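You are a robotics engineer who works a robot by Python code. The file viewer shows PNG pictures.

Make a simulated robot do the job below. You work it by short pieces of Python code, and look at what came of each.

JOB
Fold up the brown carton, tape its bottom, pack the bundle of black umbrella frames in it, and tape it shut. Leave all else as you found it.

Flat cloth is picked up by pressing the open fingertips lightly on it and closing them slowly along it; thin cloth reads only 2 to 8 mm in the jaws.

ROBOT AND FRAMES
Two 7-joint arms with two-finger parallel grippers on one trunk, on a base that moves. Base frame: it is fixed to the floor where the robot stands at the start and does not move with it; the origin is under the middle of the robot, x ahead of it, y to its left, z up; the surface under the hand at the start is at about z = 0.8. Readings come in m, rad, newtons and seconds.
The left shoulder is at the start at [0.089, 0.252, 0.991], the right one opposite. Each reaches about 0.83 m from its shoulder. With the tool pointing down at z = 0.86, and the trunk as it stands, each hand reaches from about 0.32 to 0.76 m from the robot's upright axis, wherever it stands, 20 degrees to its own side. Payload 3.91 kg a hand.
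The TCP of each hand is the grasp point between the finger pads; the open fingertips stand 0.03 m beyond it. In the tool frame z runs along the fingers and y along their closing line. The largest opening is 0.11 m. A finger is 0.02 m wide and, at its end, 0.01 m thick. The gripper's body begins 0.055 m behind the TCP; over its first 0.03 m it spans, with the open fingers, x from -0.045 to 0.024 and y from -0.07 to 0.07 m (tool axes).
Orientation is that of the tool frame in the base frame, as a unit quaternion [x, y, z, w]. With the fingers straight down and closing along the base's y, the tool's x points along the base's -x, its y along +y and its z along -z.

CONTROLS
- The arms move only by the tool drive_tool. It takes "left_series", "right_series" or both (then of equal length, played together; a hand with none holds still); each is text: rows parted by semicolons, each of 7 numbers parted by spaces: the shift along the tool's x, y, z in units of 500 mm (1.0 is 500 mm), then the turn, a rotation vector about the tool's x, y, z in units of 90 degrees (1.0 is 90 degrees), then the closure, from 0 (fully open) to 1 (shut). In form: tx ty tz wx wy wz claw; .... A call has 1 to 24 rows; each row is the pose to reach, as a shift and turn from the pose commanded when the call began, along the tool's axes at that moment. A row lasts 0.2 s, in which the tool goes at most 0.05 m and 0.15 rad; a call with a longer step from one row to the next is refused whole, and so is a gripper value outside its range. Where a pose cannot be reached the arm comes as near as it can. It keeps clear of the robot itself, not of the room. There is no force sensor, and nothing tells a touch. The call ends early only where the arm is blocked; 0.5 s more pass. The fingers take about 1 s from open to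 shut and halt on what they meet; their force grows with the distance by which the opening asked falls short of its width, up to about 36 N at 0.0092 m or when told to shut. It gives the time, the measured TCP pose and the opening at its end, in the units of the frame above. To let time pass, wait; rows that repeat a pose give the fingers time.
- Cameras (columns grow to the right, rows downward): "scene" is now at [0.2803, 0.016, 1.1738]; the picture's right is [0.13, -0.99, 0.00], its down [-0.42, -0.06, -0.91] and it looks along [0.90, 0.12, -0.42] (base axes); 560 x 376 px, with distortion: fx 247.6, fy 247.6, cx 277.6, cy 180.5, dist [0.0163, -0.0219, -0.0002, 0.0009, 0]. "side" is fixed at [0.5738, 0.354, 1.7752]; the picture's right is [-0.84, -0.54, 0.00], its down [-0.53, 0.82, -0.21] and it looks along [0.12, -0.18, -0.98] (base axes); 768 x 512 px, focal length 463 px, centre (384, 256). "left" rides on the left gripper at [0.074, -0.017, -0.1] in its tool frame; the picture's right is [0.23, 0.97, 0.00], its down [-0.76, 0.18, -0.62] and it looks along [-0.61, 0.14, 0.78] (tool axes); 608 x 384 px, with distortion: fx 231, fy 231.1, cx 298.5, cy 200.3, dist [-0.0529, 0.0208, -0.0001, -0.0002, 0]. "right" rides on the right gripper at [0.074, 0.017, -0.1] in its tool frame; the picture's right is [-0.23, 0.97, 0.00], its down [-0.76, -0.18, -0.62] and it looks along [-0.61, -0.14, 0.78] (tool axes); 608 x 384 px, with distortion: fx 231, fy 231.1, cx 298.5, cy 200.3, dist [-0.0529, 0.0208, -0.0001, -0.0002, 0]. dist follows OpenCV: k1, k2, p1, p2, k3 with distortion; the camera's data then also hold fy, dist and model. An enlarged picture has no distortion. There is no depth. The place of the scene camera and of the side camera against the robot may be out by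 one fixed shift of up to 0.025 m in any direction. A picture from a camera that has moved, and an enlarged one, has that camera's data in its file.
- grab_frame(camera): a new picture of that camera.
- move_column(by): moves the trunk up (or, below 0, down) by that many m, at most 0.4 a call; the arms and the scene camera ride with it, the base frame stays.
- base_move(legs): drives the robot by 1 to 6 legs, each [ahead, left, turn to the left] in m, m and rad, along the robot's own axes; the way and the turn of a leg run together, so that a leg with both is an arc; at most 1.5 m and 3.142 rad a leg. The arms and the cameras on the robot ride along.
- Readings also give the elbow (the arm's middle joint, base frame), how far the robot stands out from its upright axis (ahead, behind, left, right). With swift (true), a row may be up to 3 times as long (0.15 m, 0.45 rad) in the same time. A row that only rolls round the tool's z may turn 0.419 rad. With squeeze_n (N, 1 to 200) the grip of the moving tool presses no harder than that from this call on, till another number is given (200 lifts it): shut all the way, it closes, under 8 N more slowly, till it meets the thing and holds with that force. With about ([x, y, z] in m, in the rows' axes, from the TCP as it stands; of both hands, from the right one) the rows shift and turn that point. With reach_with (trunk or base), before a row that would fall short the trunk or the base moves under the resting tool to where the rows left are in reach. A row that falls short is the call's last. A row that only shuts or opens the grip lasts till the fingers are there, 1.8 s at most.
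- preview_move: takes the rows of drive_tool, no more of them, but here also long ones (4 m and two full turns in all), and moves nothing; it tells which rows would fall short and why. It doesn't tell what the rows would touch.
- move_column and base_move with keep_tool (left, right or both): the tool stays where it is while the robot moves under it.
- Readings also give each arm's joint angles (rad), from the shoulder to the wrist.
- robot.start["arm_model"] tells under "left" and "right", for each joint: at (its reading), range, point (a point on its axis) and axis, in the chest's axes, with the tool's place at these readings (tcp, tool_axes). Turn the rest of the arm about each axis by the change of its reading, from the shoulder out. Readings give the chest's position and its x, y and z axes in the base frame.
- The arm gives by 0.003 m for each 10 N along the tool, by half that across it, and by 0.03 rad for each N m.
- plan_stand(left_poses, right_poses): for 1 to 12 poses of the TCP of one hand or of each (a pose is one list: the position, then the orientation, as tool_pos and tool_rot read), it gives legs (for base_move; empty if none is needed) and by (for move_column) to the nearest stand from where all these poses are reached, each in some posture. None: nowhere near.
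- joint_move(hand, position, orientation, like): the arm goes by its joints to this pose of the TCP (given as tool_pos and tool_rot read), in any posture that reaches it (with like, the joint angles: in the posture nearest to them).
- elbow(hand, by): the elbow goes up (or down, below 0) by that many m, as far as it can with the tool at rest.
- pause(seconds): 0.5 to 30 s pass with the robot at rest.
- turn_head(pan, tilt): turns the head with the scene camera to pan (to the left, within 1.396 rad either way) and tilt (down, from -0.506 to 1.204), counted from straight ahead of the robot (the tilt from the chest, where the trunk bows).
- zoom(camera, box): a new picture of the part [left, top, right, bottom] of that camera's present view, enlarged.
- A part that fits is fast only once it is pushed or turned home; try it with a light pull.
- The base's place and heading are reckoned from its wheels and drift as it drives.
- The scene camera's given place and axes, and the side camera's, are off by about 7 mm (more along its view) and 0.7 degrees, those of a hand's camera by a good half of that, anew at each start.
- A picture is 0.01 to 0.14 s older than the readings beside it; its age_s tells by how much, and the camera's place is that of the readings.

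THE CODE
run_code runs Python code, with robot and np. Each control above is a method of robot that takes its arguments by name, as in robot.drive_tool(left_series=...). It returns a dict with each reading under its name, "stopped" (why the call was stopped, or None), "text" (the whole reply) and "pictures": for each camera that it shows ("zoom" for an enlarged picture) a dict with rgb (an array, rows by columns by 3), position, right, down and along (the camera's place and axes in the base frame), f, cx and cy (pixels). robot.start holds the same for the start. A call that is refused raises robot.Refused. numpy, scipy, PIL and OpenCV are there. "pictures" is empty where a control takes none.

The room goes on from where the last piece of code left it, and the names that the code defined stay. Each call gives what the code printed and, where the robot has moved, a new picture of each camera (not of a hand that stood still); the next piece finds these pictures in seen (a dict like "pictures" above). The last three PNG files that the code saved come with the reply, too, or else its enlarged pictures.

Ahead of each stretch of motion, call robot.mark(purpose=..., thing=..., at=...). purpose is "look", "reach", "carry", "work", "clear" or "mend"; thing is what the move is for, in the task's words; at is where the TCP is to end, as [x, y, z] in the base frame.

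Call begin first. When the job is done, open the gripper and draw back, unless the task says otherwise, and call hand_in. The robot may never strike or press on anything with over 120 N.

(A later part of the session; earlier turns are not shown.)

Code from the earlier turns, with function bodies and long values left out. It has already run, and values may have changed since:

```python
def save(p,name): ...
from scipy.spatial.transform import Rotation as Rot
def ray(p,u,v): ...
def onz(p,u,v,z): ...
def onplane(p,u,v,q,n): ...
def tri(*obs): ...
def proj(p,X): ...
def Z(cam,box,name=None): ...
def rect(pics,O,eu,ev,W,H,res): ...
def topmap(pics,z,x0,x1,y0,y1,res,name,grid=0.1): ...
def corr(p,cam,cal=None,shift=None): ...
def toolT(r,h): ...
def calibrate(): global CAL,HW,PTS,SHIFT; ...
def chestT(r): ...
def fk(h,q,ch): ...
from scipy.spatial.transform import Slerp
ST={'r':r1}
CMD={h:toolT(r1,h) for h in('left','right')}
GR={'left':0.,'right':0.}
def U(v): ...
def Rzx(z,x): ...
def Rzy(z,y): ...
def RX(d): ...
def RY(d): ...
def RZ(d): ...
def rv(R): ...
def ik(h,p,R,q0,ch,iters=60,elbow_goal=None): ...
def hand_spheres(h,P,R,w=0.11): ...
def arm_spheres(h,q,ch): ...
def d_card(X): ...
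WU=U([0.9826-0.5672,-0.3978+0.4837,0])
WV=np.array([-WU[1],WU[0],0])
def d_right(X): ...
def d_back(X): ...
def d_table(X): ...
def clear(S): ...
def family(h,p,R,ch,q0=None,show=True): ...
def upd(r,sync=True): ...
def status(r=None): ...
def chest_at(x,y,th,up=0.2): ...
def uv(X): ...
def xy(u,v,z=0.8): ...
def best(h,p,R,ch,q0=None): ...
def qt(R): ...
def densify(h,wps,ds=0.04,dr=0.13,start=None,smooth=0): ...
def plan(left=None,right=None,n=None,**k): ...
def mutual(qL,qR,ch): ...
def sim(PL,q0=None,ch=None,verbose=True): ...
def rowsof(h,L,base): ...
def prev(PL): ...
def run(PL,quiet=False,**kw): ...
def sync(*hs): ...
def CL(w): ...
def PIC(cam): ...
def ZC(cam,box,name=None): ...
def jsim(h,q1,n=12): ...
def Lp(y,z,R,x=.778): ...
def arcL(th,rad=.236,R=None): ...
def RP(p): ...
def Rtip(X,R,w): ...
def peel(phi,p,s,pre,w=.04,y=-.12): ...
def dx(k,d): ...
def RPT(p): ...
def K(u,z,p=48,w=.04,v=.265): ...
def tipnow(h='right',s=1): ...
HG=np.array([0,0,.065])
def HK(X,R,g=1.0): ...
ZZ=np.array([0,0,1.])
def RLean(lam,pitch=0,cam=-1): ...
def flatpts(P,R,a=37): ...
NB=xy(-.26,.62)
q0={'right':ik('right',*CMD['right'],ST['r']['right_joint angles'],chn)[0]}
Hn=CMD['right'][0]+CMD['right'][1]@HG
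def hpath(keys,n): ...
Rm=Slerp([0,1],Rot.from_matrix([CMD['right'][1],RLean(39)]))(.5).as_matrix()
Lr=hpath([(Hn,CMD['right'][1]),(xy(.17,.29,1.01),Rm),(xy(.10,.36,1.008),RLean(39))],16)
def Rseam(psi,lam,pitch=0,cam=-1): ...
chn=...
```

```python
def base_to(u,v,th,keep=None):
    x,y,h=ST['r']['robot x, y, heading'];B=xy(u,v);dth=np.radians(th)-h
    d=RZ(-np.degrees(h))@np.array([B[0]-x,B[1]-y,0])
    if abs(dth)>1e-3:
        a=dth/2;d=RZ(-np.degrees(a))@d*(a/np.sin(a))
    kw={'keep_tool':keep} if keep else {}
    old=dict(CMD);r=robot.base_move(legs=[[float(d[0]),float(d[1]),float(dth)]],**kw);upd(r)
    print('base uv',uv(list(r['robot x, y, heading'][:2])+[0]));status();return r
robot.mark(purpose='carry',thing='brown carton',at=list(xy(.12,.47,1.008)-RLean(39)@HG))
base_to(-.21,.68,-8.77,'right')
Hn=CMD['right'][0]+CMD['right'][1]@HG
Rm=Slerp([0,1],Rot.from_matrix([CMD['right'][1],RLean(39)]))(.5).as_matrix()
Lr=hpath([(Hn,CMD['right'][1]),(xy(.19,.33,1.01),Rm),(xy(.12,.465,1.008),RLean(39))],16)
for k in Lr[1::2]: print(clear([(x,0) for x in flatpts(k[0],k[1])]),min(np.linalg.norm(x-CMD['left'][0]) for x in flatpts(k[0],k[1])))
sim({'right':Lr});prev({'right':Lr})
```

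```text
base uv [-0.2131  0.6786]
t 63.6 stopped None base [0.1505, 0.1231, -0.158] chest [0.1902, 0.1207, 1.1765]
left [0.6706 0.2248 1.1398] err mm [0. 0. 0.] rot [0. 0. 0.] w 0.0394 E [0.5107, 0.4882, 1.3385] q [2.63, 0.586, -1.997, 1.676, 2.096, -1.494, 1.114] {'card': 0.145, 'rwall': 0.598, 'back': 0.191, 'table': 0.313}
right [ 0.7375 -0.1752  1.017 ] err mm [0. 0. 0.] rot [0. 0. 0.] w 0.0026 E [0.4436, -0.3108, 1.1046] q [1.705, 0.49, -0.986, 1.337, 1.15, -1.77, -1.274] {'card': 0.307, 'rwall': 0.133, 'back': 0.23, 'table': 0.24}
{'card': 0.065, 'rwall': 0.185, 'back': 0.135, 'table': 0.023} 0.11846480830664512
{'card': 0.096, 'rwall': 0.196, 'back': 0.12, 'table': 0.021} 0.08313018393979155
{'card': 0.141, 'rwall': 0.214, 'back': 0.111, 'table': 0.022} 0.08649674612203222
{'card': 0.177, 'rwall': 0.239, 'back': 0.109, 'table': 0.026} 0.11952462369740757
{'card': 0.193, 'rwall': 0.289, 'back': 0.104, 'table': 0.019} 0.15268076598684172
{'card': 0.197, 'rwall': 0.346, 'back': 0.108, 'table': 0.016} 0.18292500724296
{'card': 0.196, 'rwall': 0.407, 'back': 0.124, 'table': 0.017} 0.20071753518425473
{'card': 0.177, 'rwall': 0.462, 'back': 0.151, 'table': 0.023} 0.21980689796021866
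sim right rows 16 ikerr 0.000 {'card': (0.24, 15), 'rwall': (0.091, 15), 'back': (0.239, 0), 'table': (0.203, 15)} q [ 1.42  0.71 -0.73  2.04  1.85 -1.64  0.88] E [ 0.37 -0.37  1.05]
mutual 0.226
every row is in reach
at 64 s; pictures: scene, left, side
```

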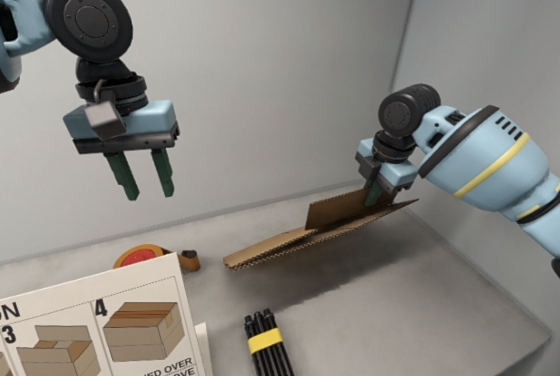

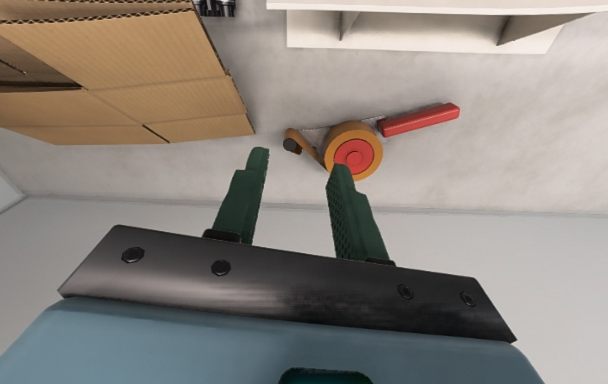

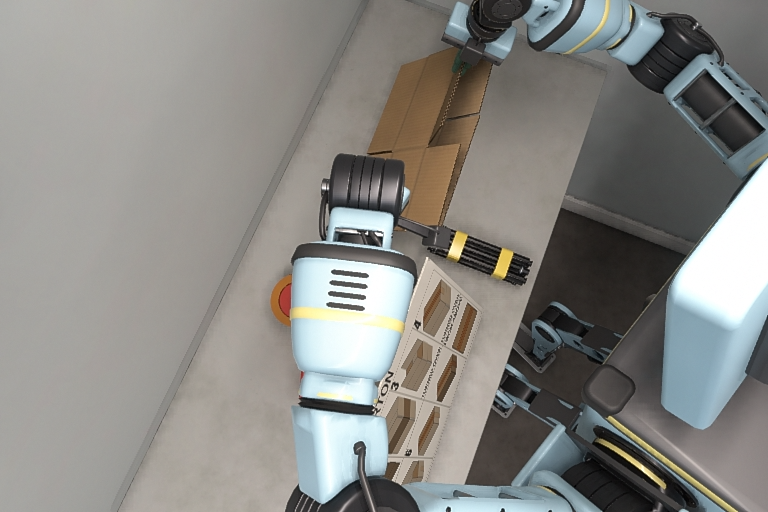

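```python
PLl=plan(left=[(xy(.25,.60,1.17),RLean(-5),CL(.04)),(xy(.238,.505,1.15),RLean(-12),CL(.04))],n=8)['left']
PL={'right':Lr,'left':[(CMD['left'][0],CMD['left'][1],GR['left'])]*8+PLl}
sim(PL);run(PL)
```

```text
sim right rows 16 ikerr 0.000 {'card': (0.24, 15), 'rwall': (0.091, 15), 'back': (0.239, 0), 'table': (0.203, 15)} q [ 1.42  0.71 -0.73  2.04  1.85 -1.64  0.88] E [ 0.37 -0.37  1.05]
sim left rows 16 ikerr 0.000 {'card': (0.144, 14), 'rwall': (0.45, 15), 'back': (0.191, 0), 'table': (0.313, 0)} q [ 2.61  0.24 -1.89  1.56  2.19 -1.24  1.54] E [0.52 0.38 1.35]
mutual 0.091
t 67.4 stopped None base [0.1505, 0.1232, -0.158] chest [0.191, 0.1199, 1.1773]
left [0.6246 0.0439 1.1498] err mm [-2.8 -0.5 -0.2] rot [ 0.    -0.003 -0.   ] w 0.0394 E [0.5292, 0.3818, 1.3469] q [2.578, 0.253, -1.845, 1.571, 2.147, -1.272, 1.569] {'card': 0.148, 'rwall': 0.449, 'back': 0.27, 'table': 0.314}
right [ 0.5278 -0.059   1.0571] err mm [-0.5 -0.3 -1.4] rot [ 0.005  0.009 -0.001] w 0.0026 E [0.3591, -0.3981, 1.1145] q [1.677, 0.859, -1.08, 2.032, 1.995, -1.401, 0.796] {'card': 0.24, 'rwall': 0.062, 'back': 0.385, 'table': 0.262}
at 67 s; pictures: scene, right, left, side
```

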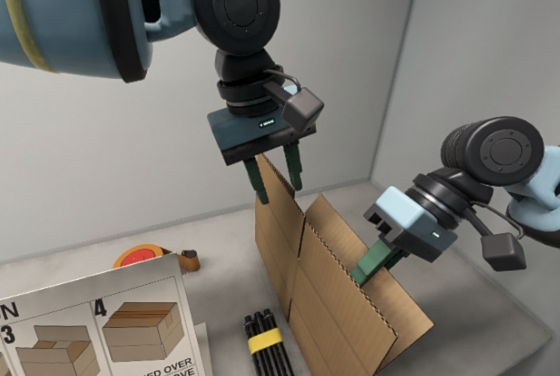

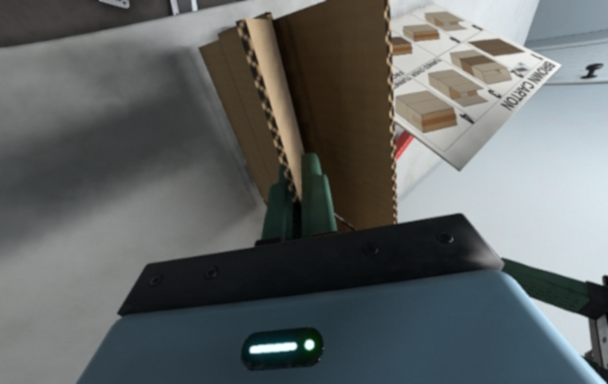

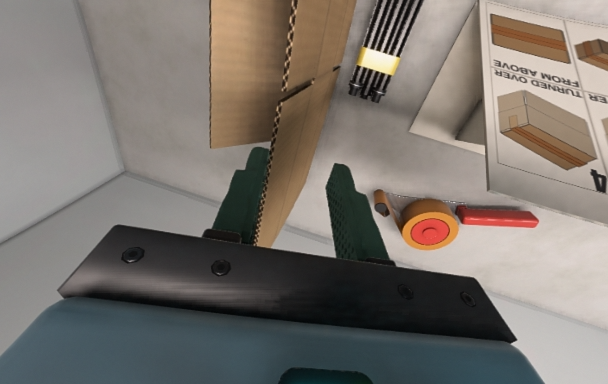

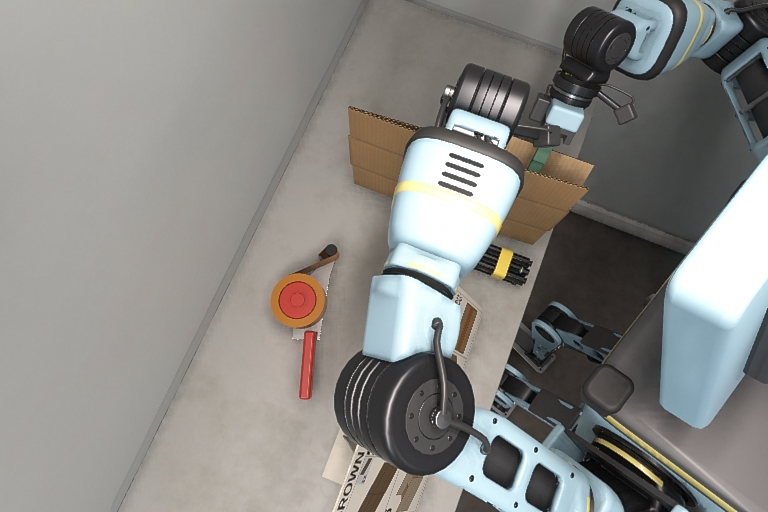

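```python
a1=ZC('left',[180,20,400,260],'a.png');a2=ZC('scene',[235,140,415,330],'b.png');a3=ZC('side',[335,90,605,270],'c.png')
```

```text
at 67 s; pictures: a.png, b.png, c.png
```

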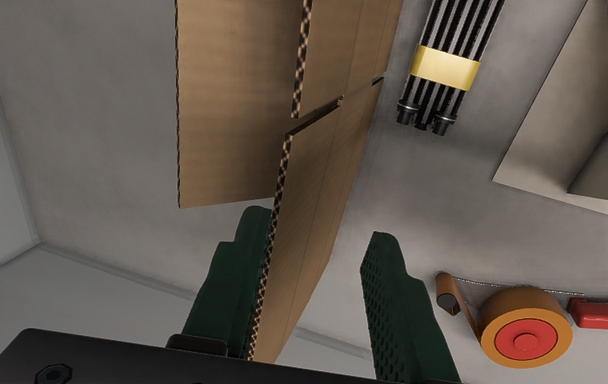

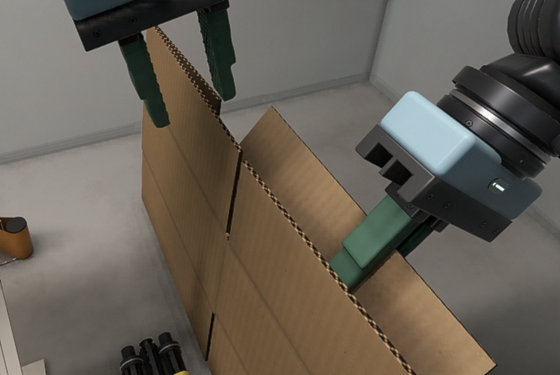

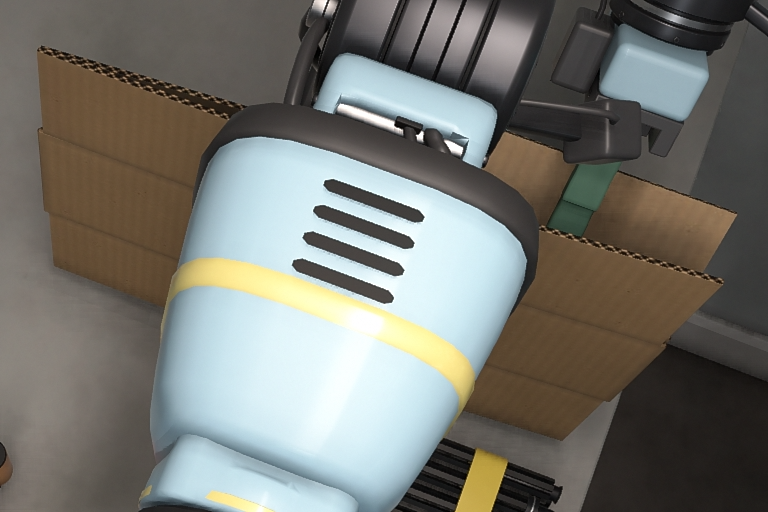

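```python
def U3(X): return np.round(np.append(uv(X),X[2]),4)
P,R=toolT(ST['r'],'right')
print('pred TL far top',U3(P+R@np.array([-.146,0,-.022])))
for n,a,b in[('BL near top',(287,135),(240,150)),('BS far top',(295,117),(244,160)),('TL far top',(179,207),(273,106)),('slot bottom',(341,100),(228,236)),('low slot bottom',(382,80),(208,359))]:
    X,e=tri((a1,*a),(a2,*b));print(n,U3(X),e)
X,e=tri((a2,152,27),(a3,38,49));print('far top',U3(X),e)
X=onplane(a3,722,283,xy(.1,.468),WV);print('near top',U3(X))
for z in(1.085,1.09): print([U3(onz(a1,*a,z)) for a in[(287,135),(251,355),(307,0)]])
```

```text
pred TL far top [0.2656 0.4098 1.0729]
BL near top [0.2058 0.4725 1.0945] [0.0002, 0.0002]
BS far top [0.1984 0.4734 1.0917] [0.0003, 0.0003]
TL far top [0.2718 0.4089 1.0697] [0.0007, 0.0007]
slot bottom [0.2007 0.4815 1.0112] [0.0007, 0.0007]
low slot bottom [0.2031 0.4957 0.8275] [0.0021, 0.0021]
far top [0.441  0.4649 1.0769] [0.0028, 0.0028]
near top [0.0411 0.468  1.1066]
[array([0.2085, 0.4702, 1.085 ]), array([0.3616, 0.4722, 1.085 ]), array([0.1596, 0.4687, 1.085 ])]
[array([0.207 , 0.4713, 1.09  ]), array([0.3555, 0.4733, 1.09  ]), array([0.1596, 0.4699, 1.09  ])]
at 67 s; pictures: none, as the robot has not moved
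```

```python
cl=corr(seen['left'],'left')
for n,a in[('roller',(447,303)),('hub',(526,341)),('cbase',(494,181))]:
    X=onz(a1,*a,PTS[n][2]);print(n,X-PTS[n])
X=onz(cl,486,190,PTS['cardtr'][2]);print('cardtr',X-PTS['cardtr'])
cs=corr(seen['scene'],'scene')
print('scene cardtr',proj(cs,PTS['cardtr']),'roller',proj(a2,PTS['roller']))
PL_,RL_=toolT(ST['r'],'left');w=ST['r']['left_gripper_width']
print('left tips in scene',proj(a2,[PL_+RL_@np.array([sx*.0095,s*w/2,.03]) for s in(1,-1) for sx in(1,-1)]))
cr=corr(seen['right'],'right')
for a in[(238,19),(390,0),(395,220)]:
    print(R.T@(onplane(cr,*a,P,R[:,1])-P))
X,e=tri((cr,239,20),(a3,738,212));print('TL near top',U3(X),e,R.T@(X-P))
X,e=tri((cr,199,46),(a3,562,440));print('near bottom',U3(X),e,R.T@(X-P))
```

```text
roller [0.0015 0.0089 0.    ]
hub [-0.0024  0.0064  0.    ]
cbase [-0.0024  0.0073  0.    ]
cardtr [-0.0001  0.0051  0.    ]
scene cardtr [[177.2977 252.56  ]] roller [[ 16.8209 225.1371]]
left tips in scene [[169.5021 123.6887]
 [161.0868 107.9776]
 [221.3608 102.2673]
 [210.9513  87.7162]]
[ 0.0814 -0.     -0.0287]
[ 0.0775  0.     -0.1621]
[ 0.1273 -0.     -0.1564]
TL near top [0.0372 0.408  1.0766] [0.0011, 0.0011] [ 0.0824 -0.0004 -0.0246]
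near bottom [0.0344 0.4807 0.821 ] [0.0012, 0.0012] [ 0.0832 -0.1065  0.219 ]
at 67 s; pictures: none, as the robot has not moved
```

```python
DRIFT=np.array([-.001,.007,0])
_corr=corr
def corr(p,cam,cal=None,shift=None):
    q=_corr(p,cam,cal,shift)
    if cam=='side' and cal is None: q['position']=q['position']+DRIFT
    return q
a3=corr(a3['raw'],'side')
A=R.T@(tri((cr,239,20),(a3,738,212))[0]-P);B=R.T@(onplane(a1,179,207,P,R[:,1])-P);print(A,B,np.linalg.norm(A-B))
dl=np.arctan2(B[2]-A[2],A[0]-B[0]);print(np.degrees(dl))
FR=Rot.from_rotvec([0,dl,0]).as_matrix();print(FR[:,0])
mid=(A+B)/2;mid[1]=0
HGr=mid+FR@np.array([0,0,.085]);print(HGr)   # middle of the TL crease in the tool frame
def RK(X,Rf,g=1.0): Rt=Rf@FR.T;return (np.array(X)-Rt@HGr,Rt,g)
print('TL crease middle now',U3(P+R@HGr))
k=RK(xy(.153,.465,1.004),RLean(33))
PL=plan(right=[k],left=[(xy(.238,.478,1.128),RLean(-8),CL(.026))],ds=.02)
sim(PL);run(PL)
a1=ZC('left',[180,20,400,260],'a.png');a2=ZC('scene',[235,140,415,330],'b.png')
```

```text
[ 0.0832 -0.0017 -0.0177] [-0.1511 -0.     -0.0204] 0.23431668921125695
-0.667015972670455
[0.9999 0.     0.0116]
[-0.035   0.      0.0659]
TL crease middle now [0.154  0.4657 1.0059]
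sim left rows 2 ikerr 0.000 {'card': (0.147, 0), 'rwall': (0.417, 1), 'back': (0.269, 0), 'table': (0.314, 0)} q [ 2.53  0.14 -1.87  1.45  2.15 -1.31  1.55] E [0.54 0.34 1.34]
sim right rows 2 ikerr 0.000 {'card': (0.228, 1), 'rwall': (0.064, 0), 'back': (0.386, 0), 'table': (0.268, 0)} q [ 1.74  0.82 -1.12  2.05  1.94 -1.46  0.87] E [ 0.38 -0.39  1.12]
mutual 0.050
t 68.3 stopped None base [0.1505, 0.1232, -0.158] chest [0.1908, 0.1197, 1.1773]
left [0.6318 0.0168 1.1263] err mm [-1.1 -1.2 -1.7] rot [-0.003 -0.004  0.001] w 0.0258 E [0.5338, 0.3377, 1.3351] q [2.531, 0.136, -1.864, 1.452, 2.138, -1.314, 1.559] {'card': 0.15, 'rwall': 0.416, 'back': 0.27, 'table': 0.314}
right [ 0.5257 -0.055   1.0582] err mm [-0.4 -0.8 -1.4] rot [-0.002 -0.    -0.003] w 0.0026 E [0.3731, -0.3898, 1.1238] q [1.738, 0.819, -1.115, 2.053, 1.934, -1.461, 0.874] {'card': 0.228, 'rwall': 0.067, 'back': 0.386, 'table': 0.273}
at 68 s; pictures: scene, right, left, side, a.png, b.png
```

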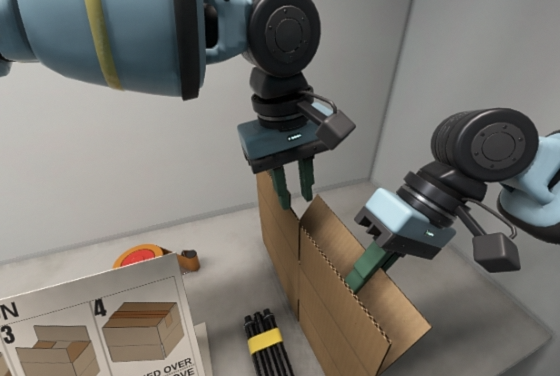

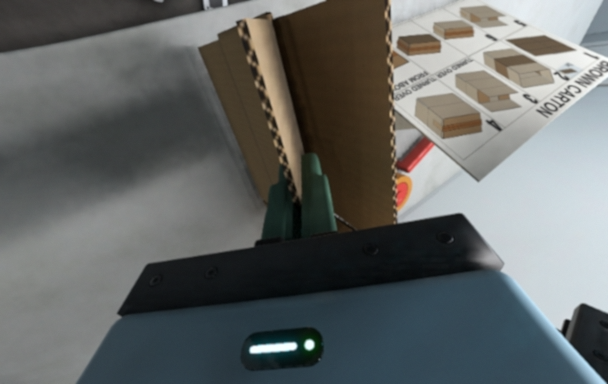

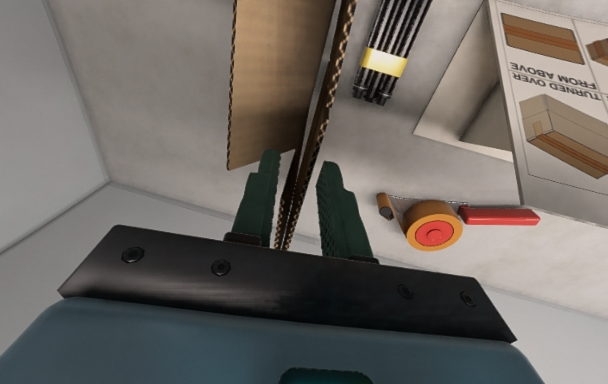

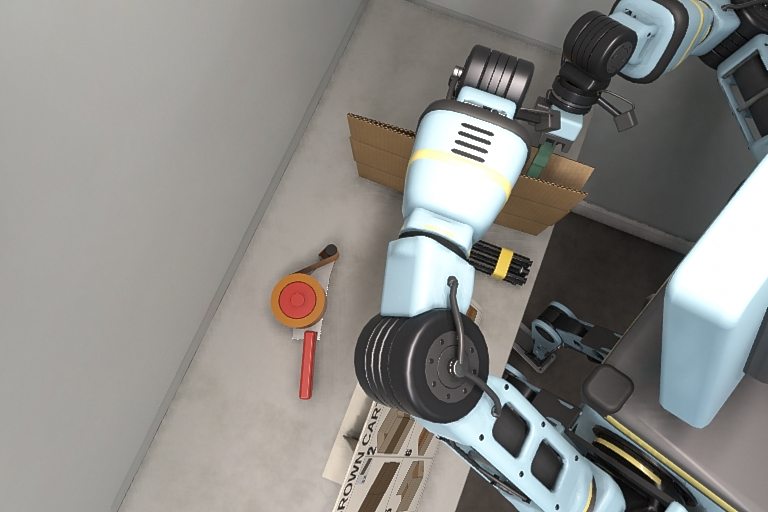

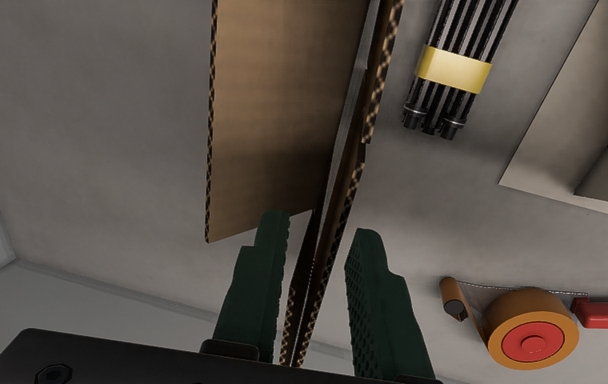

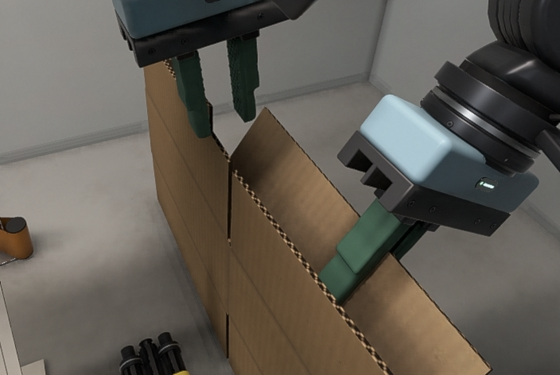

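```python
X,e=tri((a1,361,164),(a2,229,160));print(U3(X),e)
print([U3(onz(a1,*a,X[2])) for a in[(361,164),(325,270),(300,362)]])
vb=uv(onz(a1,335,240,X[2]))[1];print(vb)
RLg=RLean(-8)
top=xy(uv(X)[0]+.036,vb,X[2]);print(U3(top))
Pg=top+0.018*RLg[:,2]
robot.mark(purpose='reach',thing='brown carton',at=list(Pg))
PL=plan(left=[(top-0.028*RLg[:,2],RLg,None,.015),(Pg+.002*WV,RLg,None,.018)]);sim(PL)
if abs(vb-.475)<.01:
    run(PL,quiet=True);run(plan(left=[(None,None,1.0)],n=1))
```

```text
[0.2041 0.4822 1.0898] [0.0007, 0.0007]
[array([0.2046, 0.4828, 1.0898]), array([0.2558, 0.4815, 1.0898]), array([0.3224, 0.4833, 1.0898])]
0.4818284009338931
[0.2401 0.4818 1.0898]
sim left rows 4 ikerr 0.000 {'card': (0.109, 3), 'rwall': (0.42, 3), 'back': (0.266, 0), 'table': (0.314, 0)} q [ 2.46  0.15 -1.92  1.52  2.07 -1.21  1.59] E [0.55 0.34 1.31]
mutual 0.013
t 70.4 stopped None base [0.1505, 0.1232, -0.158] chest [0.189, 0.1189, 1.1787]
left [0.6325 0.0204 1.071 ] err mm [-1.8 -1.3 -1. ] rot [ 0.005 -0.001  0.001] w 0.0025 E [0.5472, 0.3364, 1.3169] q [2.456, 0.145, -1.925, 1.524, 2.063, -1.21, 1.595] {'card': 0.11, 'rwall': 0.419, 'back': 0.269, 'table': 0.315}
right [ 0.5263 -0.055   1.0592] err mm [ 0.2 -0.8 -0.4] rot [-0.004 -0.004 -0.006] w 0.0026 E [0.371, -0.3909, 1.1231] q [1.733, 0.822, -1.117, 2.054, 1.929, -1.457, 0.874] {'card': 0.23, 'rwall': 0.066, 'back': 0.388, 'table': 0.273}
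at 70 s; pictures: scene, left, side
```

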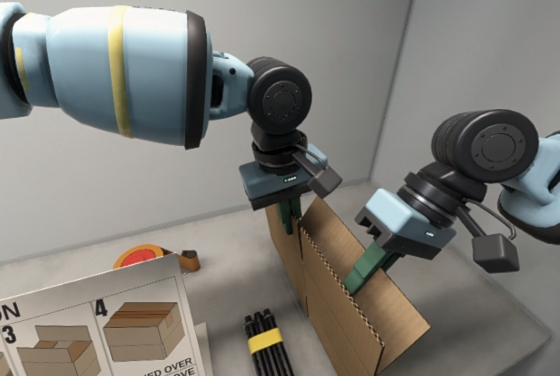

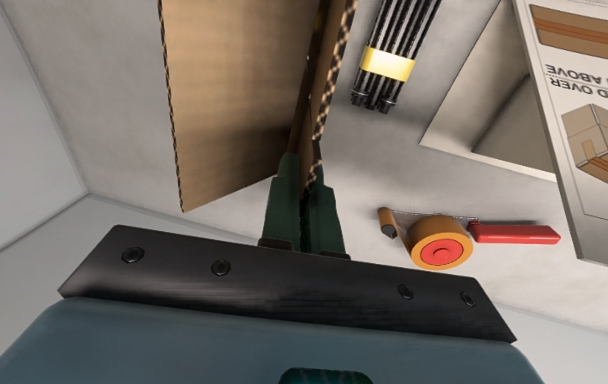

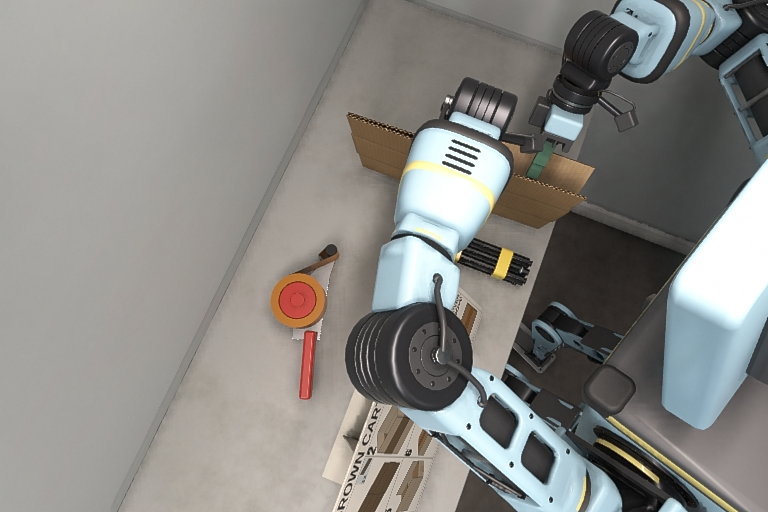

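```python
HGl=np.array([-.080,0,.067])
def LK(X,R,g=1.0): return (np.array(X)-R@HGl,R,g)
XR=CMD['right'][0]+CMD['right'][1]@HGr;XLl=CMD['left'][0]+CMD['left'][1]@HGl
print(U3(XR),U3(XLl),U3(XR)-U3(XLl))
C0=(XR+XLl)/2;d0=XR-XLl;WH=.1665
def sleeve(th,c,lr,ll,res=0):
    t=np.radians(th);d=-WH*np.cos(t)*WU-(WH*np.sin(t)+.003)*WV
    t2=np.radians(2);dref=-WH*np.cos(t2)*WU-(WH*np.sin(t2)+.003)*WV
    d=d+(d0-dref)*np.array([res,res,1])
    return LK(c-d/2,RLean(-ll)),RK(c+d/2,RLean(lr))
C1=xy(.19,.392,C0[2]-.004)
ths=[4,8,14,22,31,41,52,64,76,88,100]
SS=[sleeve(th,C0+(C1-C0)*min(1,np.sin(np.radians(min(th,90)))),np.interp(th,[25,90],[33,25]),np.interp(th,[25,90],[8,10]),res=max(0,1-th/20)) for th in ths]
PL={'left':[s[0] for s in SS],'right':[s[1] for s in SS]}
print([U3(s[0][0]) for s in SS[::3]])
q=sim(PL)
S2_=[sleeve(th,C1,25,10) for th in(110,120,130,140)];sim({'left':[s[0] for s in S2_],'right':[s[1] for s in S2_]},q)
robot.mark(purpose='work',thing='brown carton',at=list(SS[-1][1][0]))
run(PL)
```

```text
[0.153 0.465 1.004] [0.3201 0.472  1.0057] [-0.1671 -0.007  -0.0017]
[array([0.2367, 0.4791, 1.0717]), array([0.2163, 0.4819, 1.0705]), array([0.1711, 0.4856, 1.0687]), array([0.1129, 0.4883, 1.0677])]
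sim left rows 11 ikerr 0.000 {'card': (0.105, 5), 'rwall': (0.418, 0), 'back': (0.27, 0), 'table': (0.311, 9)} q [ 2.59  0.08 -1.87  1.91  2.03 -1.03  2.02] E [0.52 0.32 1.36]
sim right rows 11 ikerr 0.000 {'card': (0.236, 0), 'rwall': (0.043, 5), 'back': (0.335, 10), 'table': (0.272, 2)} q [ 1.79  0.87 -1.12  1.64  1.88 -1.72  0.47] E [ 0.36 -0.4   1.14]
mutual 0.018
sim left rows 4 ikerr 0.000 {'card': (0.153, 0), 'rwall': (0.4, 3), 'back': (0.345, 0), 'table': (0.311, 0)} q [ 2.62 -0.06 -1.82  1.87  2.05 -1.01  2.13] E [0.5  0.28 1.36]
sim right rows 4 ikerr 0.000 {'card': (0.315, 3), 'rwall': (0.065, 0), 'back': (0.286, 3), 'table': (0.285, 0)} q [ 1.83  0.7  -1.15  1.49  1.83 -1.71  0.47] E [ 0.41 -0.37  1.14]
mutual 0.114
t 73.1 stopped None base [0.1505, 0.1232, -0.158] chest [0.1903, 0.1196, 1.176]
left [0.4893 0.0005 1.064 ] err mm [-2.3  2.4 -3.7] rot [0.017 0.002 0.007] w 0.003 E [0.5209, 0.3188, 1.3568] q [2.595, 0.07, -1.869, 1.908, 2.033, -1.038, 2.035] {'card': 0.141, 'rwall': 0.429, 'back': 0.339, 'table': 0.307}
right [ 0.608  -0.1899  1.0594] err mm [ 1.4 -0.8 -0.7] rot [-0.004  0.003  0.006] w 0.0026 E [0.3629, -0.3993, 1.1335] q [1.773, 0.859, -1.084, 1.641, 1.866, -1.74, 0.466] {'card': 0.344, 'rwall': 0.06, 'back': 0.334, 'table': 0.283}
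at 73 s; pictures: scene, right, left, side
```

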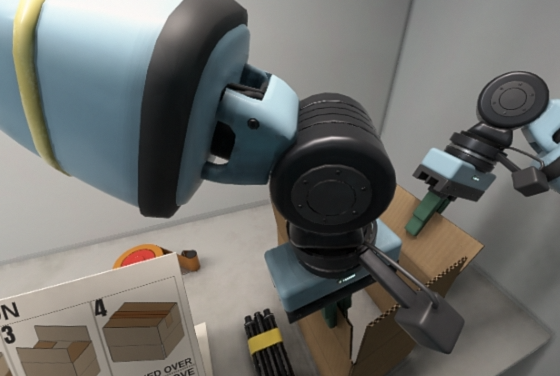

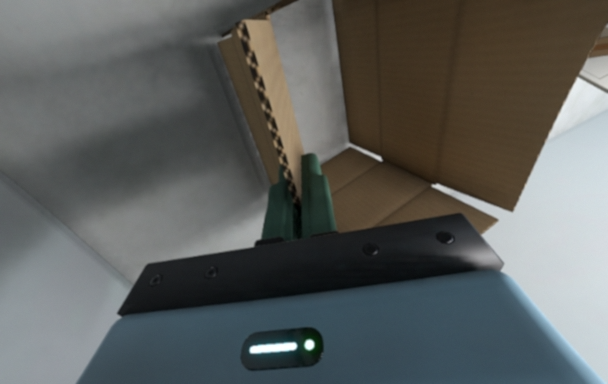

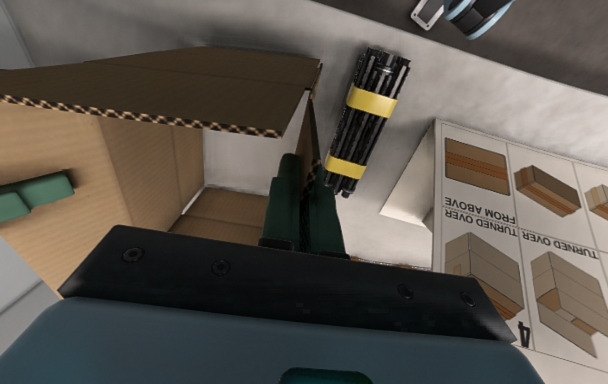

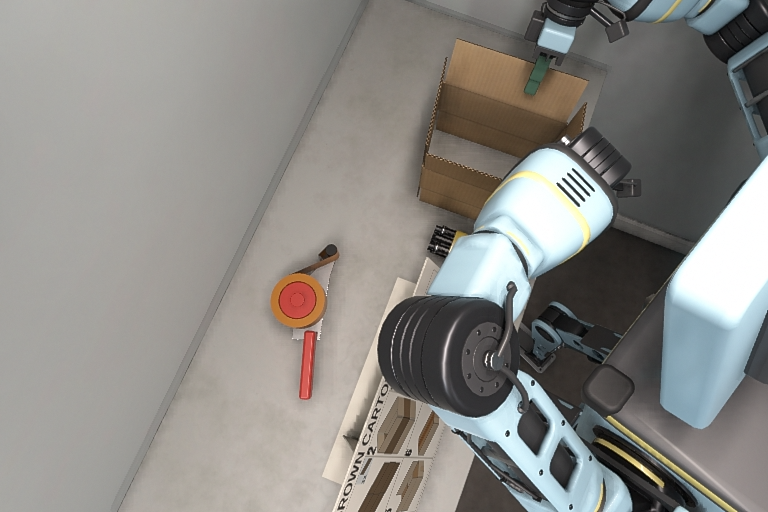

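```python
C2=xy(.215,.392,C1[2])
SS=[sleeve(th,C1+(C2-C1)*min(1,(th-100)/40),25,10) for th in(111,122,132,141,147,148,148)]
PL={'left':[s[0] for s in SS],'right':[s[1] for s in SS]};sim(PL)
robot.mark(purpose='work',thing='brown carton',at=list(SS[-1][1][0]))
ok=run(PL)
OB={c:PIC(c) for c in('side','left','right','scene')};save(OB['side'],'a.png');save(OB['right'],'b.png')
if ok:
    C3=xy(.20,.392,.993)
    SS=[sleeve(th,C2+(C3-C2)*(148-th)/58,np.interp(th,[90,148],[28,25]),np.interp(th,[90,148],[4,10])) for th in(141,130,118,106,96,90)]
    PL={'left':[s[0] for s in SS],'right':[s[1] for s in SS]};sim(PL);run(PL)
```

```text
sim left rows 7 ikerr 0.000 {'card': (0.15, 0), 'rwall': (0.391, 5), 'back': (0.342, 0), 'table': (0.311, 0)} q [ 2.59 -0.06 -1.83  1.81  2.05 -1.04  2.07] E [0.51 0.28 1.35]
sim right rows 7 ikerr 0.000 {'card': (0.306, 5), 'rwall': (0.07, 0), 'back': (0.254, 5), 'table': (0.28, 2)} q [ 1.84  0.6  -1.13  1.35  1.79 -1.74  0.44] E [ 0.43 -0.34  1.14]
mutual 0.105
t 74.6 stopped None base [0.1505, 0.1232, -0.158] chest [0.1903, 0.1195, 1.1755]
left [ 0.4658 -0.0433  1.0655] err mm [-2.9  2.  -2.2] rot [0.035 0.002 0.028] w 0.0037 E [0.5062, 0.27, 1.3566] q [2.606, -0.077, -1.836, 1.798, 2.073, -1.061, 2.091] {'card': 0.188, 'rwall': 0.391, 'back': 0.362, 'table': 0.309}
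right [ 0.6772 -0.1416  1.0598] err mm [-1.2 -6.  -0.3] rot [-0.028  0.013  0.035] w 0.0038 E [0.4341, -0.3384, 1.1451] q [1.861, 0.59, -1.155, 1.325, 1.792, -1.766, 0.396] {'card': 0.31, 'rwall': 0.108, 'back': 0.252, 'table': 0.284}
sim left rows 6 ikerr 0.000 {'card': (0.134, 5), 'rwall': (0.397, 0), 'back': (0.337, 5), 'table': (0.31, 3)} q [ 2.56  0.04 -1.88  1.77  2.09 -1.15  1.91] E [0.53 0.31 1.34]
sim right rows 6 ikerr 0.000 {'card': (0.315, 0), 'rwall': (0.056, 5), 'back': (0.261, 0), 'table': (0.271, 5)} q [ 1.74  0.89 -1.07  1.64  1.91 -1.71  0.44] E [ 0.36 -0.41  1.13]
mutual 0.109
t 76.3 stopped None base [0.1505, 0.1232, -0.158] chest [0.1901, 0.1195, 1.1756]
left [ 0.5139 -0.0013  1.0585] err mm [-2.8  1.2 -2.2] rot [0.001 0.003 0.004] w 0.0028 E [0.5249, 0.3044, 1.3427] q [2.557, 0.031, -1.89, 1.775, 2.091, -1.147, 1.92] {'card': 0.134, 'rwall': 0.415, 'back': 0.338, 'table': 0.308}
right [ 0.6021 -0.1959  1.0504] err mm [-1.  -1.6 -0.3] rot [-0.007 -0.013 -0.003] w 0.0024 E [0.356, -0.4095, 1.127] q [1.744, 0.897, -1.08, 1.649, 1.895, -1.698, 0.433] {'card': 0.352, 'rwall': 0.056, 'back': 0.341, 'table': 0.271}
at 76 s; pictures: scene, right, left, side, a.png, b.png
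```

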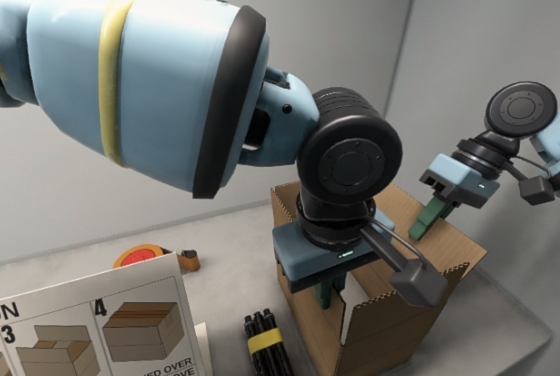

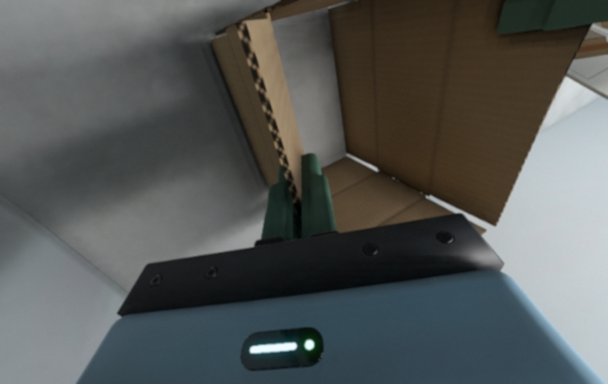

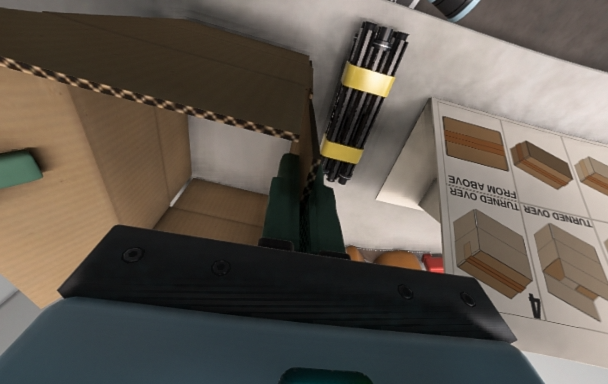

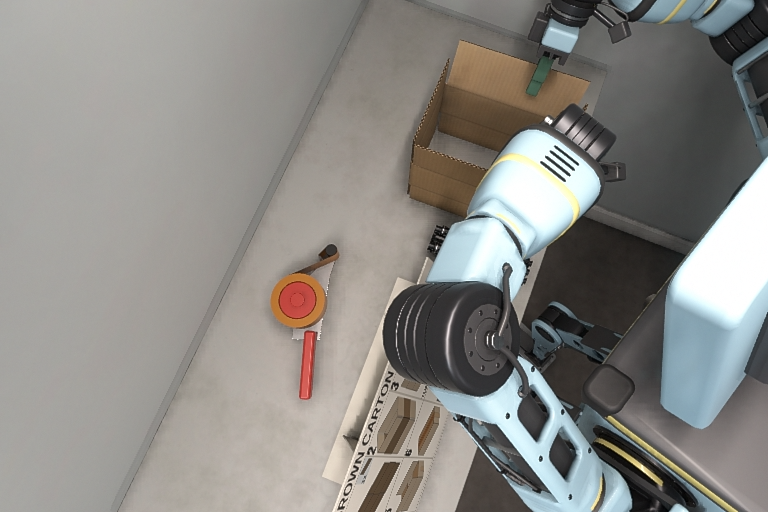

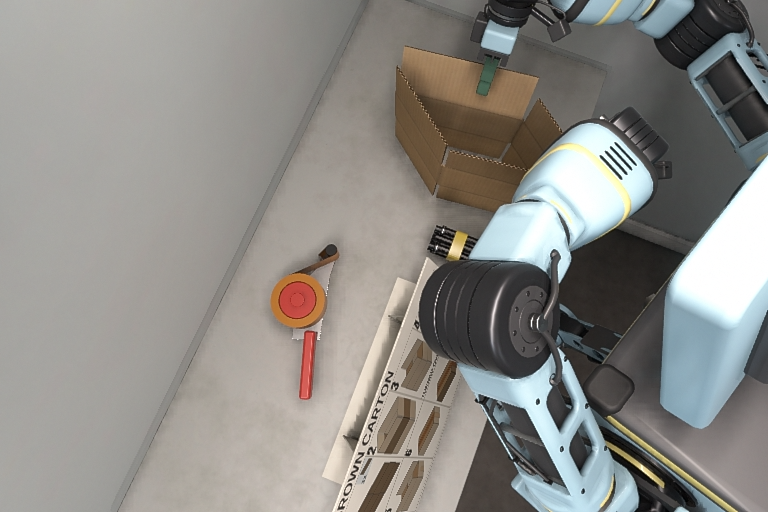

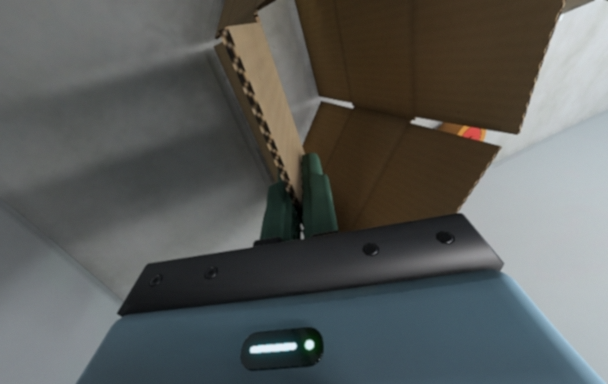

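```python
C4=xy(.20,.392,.9868)
kl,kr=sleeve(90,C4,30,5)
robot.mark(purpose='carry',thing='brown carton',at=list(kr[0]))
run({'left':[kl],'right':[kr]},quiet=True)
robot.mark(purpose='reach',thing='brown carton',at=list(kl[0]+.08*WU))
R5=kl[1]
run({'left':[(kl[0],R5,CL(.014)),(kl[0]+.03*WU,R5,CL(.016)),(kl[0]+.065*WU,R5,CL(.016)),(kl[0]+.08*WU,R5,CL(.014)),(kl[0]+.08*WU,R5,1.0)]})
```

```text
t 78.9 stopped None base [0.1505, 0.1232, -0.158] chest [0.1888, 0.1203, 1.178]
left [0.5939 0.0162 1.0525] err mm [-0.9  1.4 -1.9] rot [0.01  0.004 0.004] w 0.0025 E [0.5431, 0.3236, 1.3149] q [2.466, 0.103, -1.936, 1.613, 2.059, -1.199, 1.709] {'card': 0.102, 'rwall': 0.418, 'back': 0.307, 'table': 0.301}
right [ 0.6036 -0.1986  1.0451] err mm [ 0.1 -2.3  1.7] rot [ 0.008 -0.019 -0.005] w 0.0024 E [0.3473, -0.4088, 1.125] q [1.709, 0.908, -1.068, 1.632, 1.918, -1.672, 0.398] {'card': 0.358, 'rwall': 0.056, 'back': 0.342, 'table': 0.262}
at 79 s; pictures: scene, right, left, side
```

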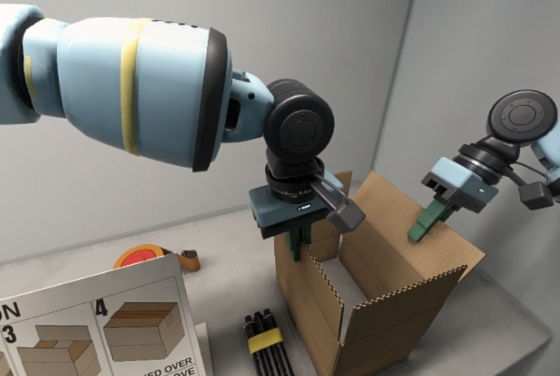

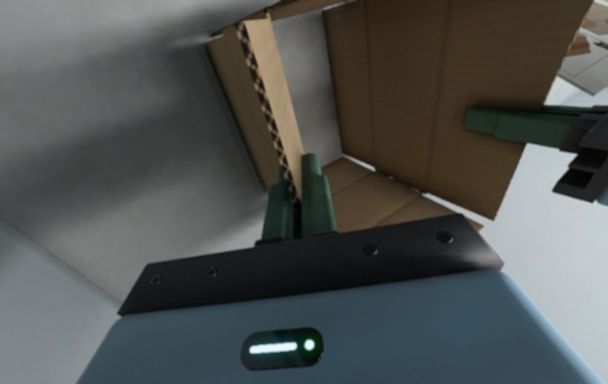

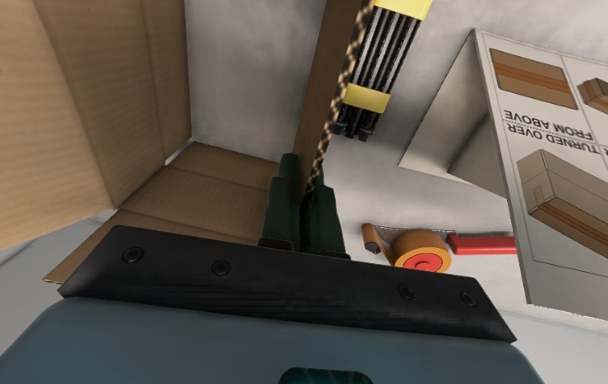

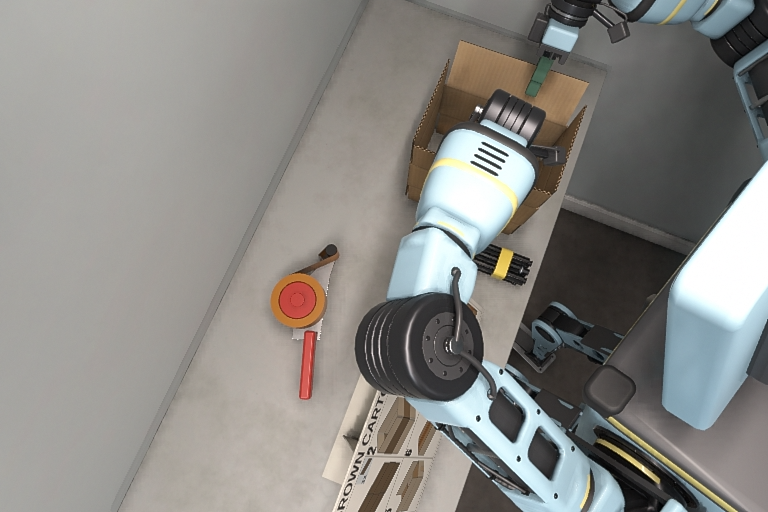

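```python
P,R=CMD['right']
robot.mark(purpose='reach',thing='brown carton',at=list(xy(.30,.33,1.125)))
run(plan(right=[(None,None,CL(.03))],n=1),quiet=True)
PL=plan(right=[(P-.065*R[:,2],R),(xy(.26,.30,1.13),RLean(15),CL(.04))],smooth=.6);sim(PL);run(PL)
b1=ZC('side',[390,25,610,245],'a.png');b2=ZC('scene',[255,150,505,376],'b.png')
```

```text
sim right rows 5 ikerr 0.000 {'card': (0.333, 4), 'rwall': (0.056, 0), 'back': (0.247, 4), 'table': (0.292, 0)} q [ 2.02  0.53 -1.17  1.24  1.72 -1.88  0.43] E [ 0.44 -0.32  1.19]
mutual 0.099
t 81.2 stopped None base [0.1505, 0.1232, -0.158] chest [0.1885, 0.1195, 1.1802]
left [0.5937 0.016  1.0527] err mm [-1.1  1.2 -1.7] rot [ 0.004  0.003 -0.001] w 0.0028 E [0.5439, 0.327, 1.3204] q [2.461, 0.103, -1.939, 1.613, 2.054, -1.19, 1.707] {'card': 0.103, 'rwall': 0.417, 'back': 0.307, 'table': 0.302}
right [ 0.6903 -0.1522  1.1271] err mm [-0.2 -0.3 -2.9] rot [-0.002  0.007  0.003] w 0.0399 E [0.4415, -0.3238, 1.1999] q [2.033, 0.538, -1.218, 1.241, 1.752, -1.859, 0.422] {'card': 0.333, 'rwall': 0.121, 'back': 0.246, 'table': 0.338}
at 81 s; pictures: scene, right, side, a.png, b.png
```

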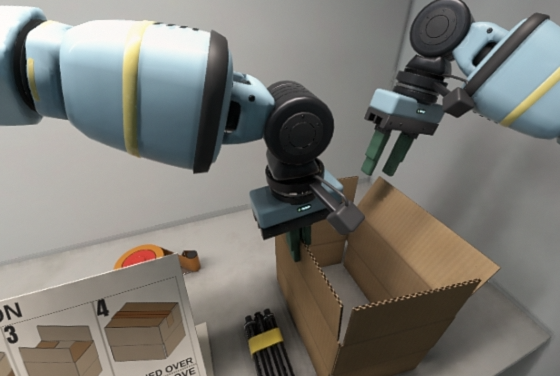

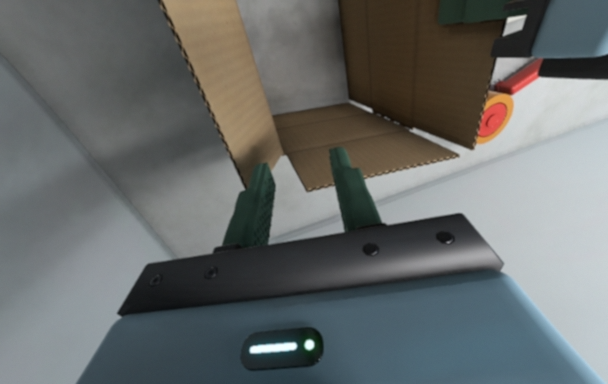

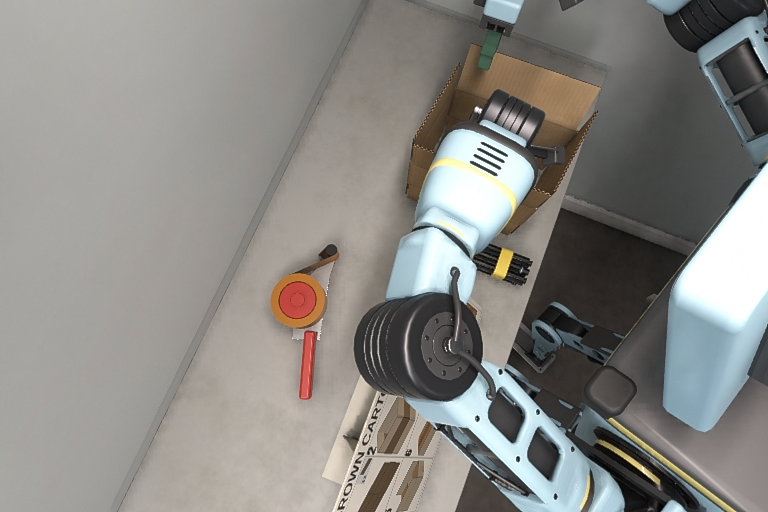

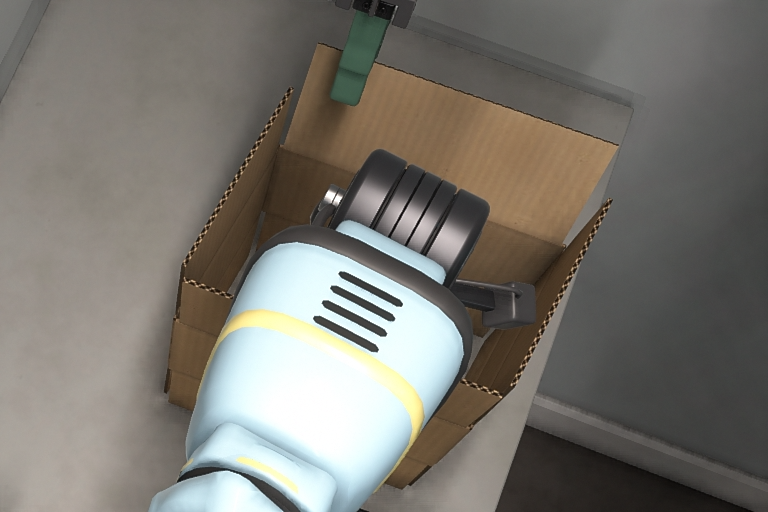

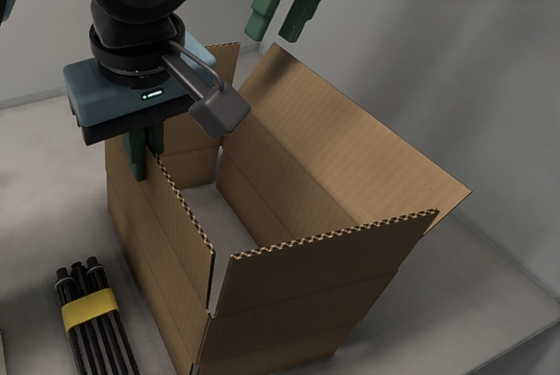

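```python
cr=corr(seen['right'],'right')
for n,obs in [('far flap R',[(b1,291,89),(b2,239,42),(cr,306,190)]),('far flap L',[(b1,184,266),(cr,459,154)]),('near flap R',[(b1,610,200),(b2,438,210)]),('near flap L',[(b1,513,387),(b2,230,256)]),('BL near',[(b1,501,396),(b2,213,250)]),('BL far',[(b1,183,279),(cr,475,148)]),('TL far',[(b1,317,44),(b2,277,42)]),('TL near',[(b1,618,145),(b2,472,192)]),('corner NL',[(b1,472,427),(b2,212,314)]),('corner FR',[(b1,282,147),(cr,283,153)])]:
    X,e=tri(*obs);print(n,U3(X),e)
```

```text
far flap R [0.3011 0.3117 1.0665] [0.0035, 0.0022, 0.0018]
far flap L [0.323  0.4752 1.0641] [0.0011, 0.0011]
near flap R [0.0571 0.3176 1.073 ] [0.002, 0.002]
near flap L [0.0799 0.4774 1.0726] [0.0023, 0.0023]
BL near [0.0861 0.4872 1.0749] [0.0028, 0.0028]
BL far [0.3188 0.4878 1.0697] [0.0005, 0.0005]
TL far [0.2941 0.2635 1.0602] [0.0037, 0.0037]
TL near [0.0619 0.2666 1.0635] [0.0015, 0.0015]
corner NL [0.0807 0.4774 0.9873] [0.0028, 0.0028]
corner FR [0.2975 0.3067 0.9824] [0.0016, 0.0016]
at 81 s; pictures: none, as the robot has not moved
```

```python
RV=RLean(0)
def shortfold(uh,zh,sg,v,phis,r0=.076,u0=0,R=None):
    # sg=+1: flap at the near end, folded away from the robot; the tip's leading edge leads up to 90 degrees, its trailing edge after
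    R=RV if R is None else R;L=[]
    for ph in phis:
        f=np.radians(ph);r=r0 if ph<=90 else r0-.019
        cu=r*np.sin(f)-.0015*np.cos(f);cz=r*np.cos(f)+.0015*np.sin(f)
        cu+=-.0095 if ph<=90 else .0095
        L.append((xy(uh+sg*cu+u0*max(0,1-ph/45),v,zh+cz)-.03*R[:,2],R,1.0))
    return L
LF=shortfold(.081,.982,1,.365,[0,10,22,35,48,61,74,87,100,113,126,138,147,147],u0=-.016)
st=LF[0][0]
A=plan(right=[(xy(.10,.315,1.128),RLean(6),CL(.01)),(st+[0,0,.03]-.012*WU,RV,1.0),(st-.006*WU,RV,1.0,.02)],smooth=.5)
PL={'right':A['right']+LF};sim(PL);prev(PL)
robot.mark(purpose='reach',thing='brown carton',at=list(st));run(A,quiet=True)
robot.mark(purpose='work',thing='brown carton',at=list(LF[-1][0]));run({'right':LF[:8]})
```

```text
sim right rows 22 ikerr 0.000 {'card': (0.218, 17), 'rwall': (0.055, 4), 'back': (0.284, 0), 'table': (0.218, 20)} q [ 1.78  0.77 -1.4   2.08  1.47 -1.67  0.93] E [ 0.39 -0.38  1.13]
mutual -0.002
every row is in reach
t 85.2 stopped None base [0.1505, 0.1232, -0.158] chest [0.1891, 0.1201, 1.1789]
left [0.5936 0.0155 1.0527] err mm [-1.2  0.7 -1.7] rot [0.008 0.004 0.004] w 0.0028 E [0.5449, 0.3255, 1.3161] q [2.468, 0.101, -1.937, 1.611, 2.058, -1.197, 1.709] {'card': 0.103, 'rwall': 0.417, 'back': 0.307, 'table': 0.302}
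right [ 0.5682 -0.1115  1.0177] err mm [ 1.2 -0.5  0.2] rot [-0.     0.002 -0.002] w 0.0 E [0.4036, -0.3686, 1.1701] q [1.969, 0.724, -1.445, 1.977, 1.611, -1.684, 0.897] {'card': 0.22, 'rwall': 0.083, 'back': 0.357, 'table': 0.271}
at 85 s; pictures: scene, right, side
```

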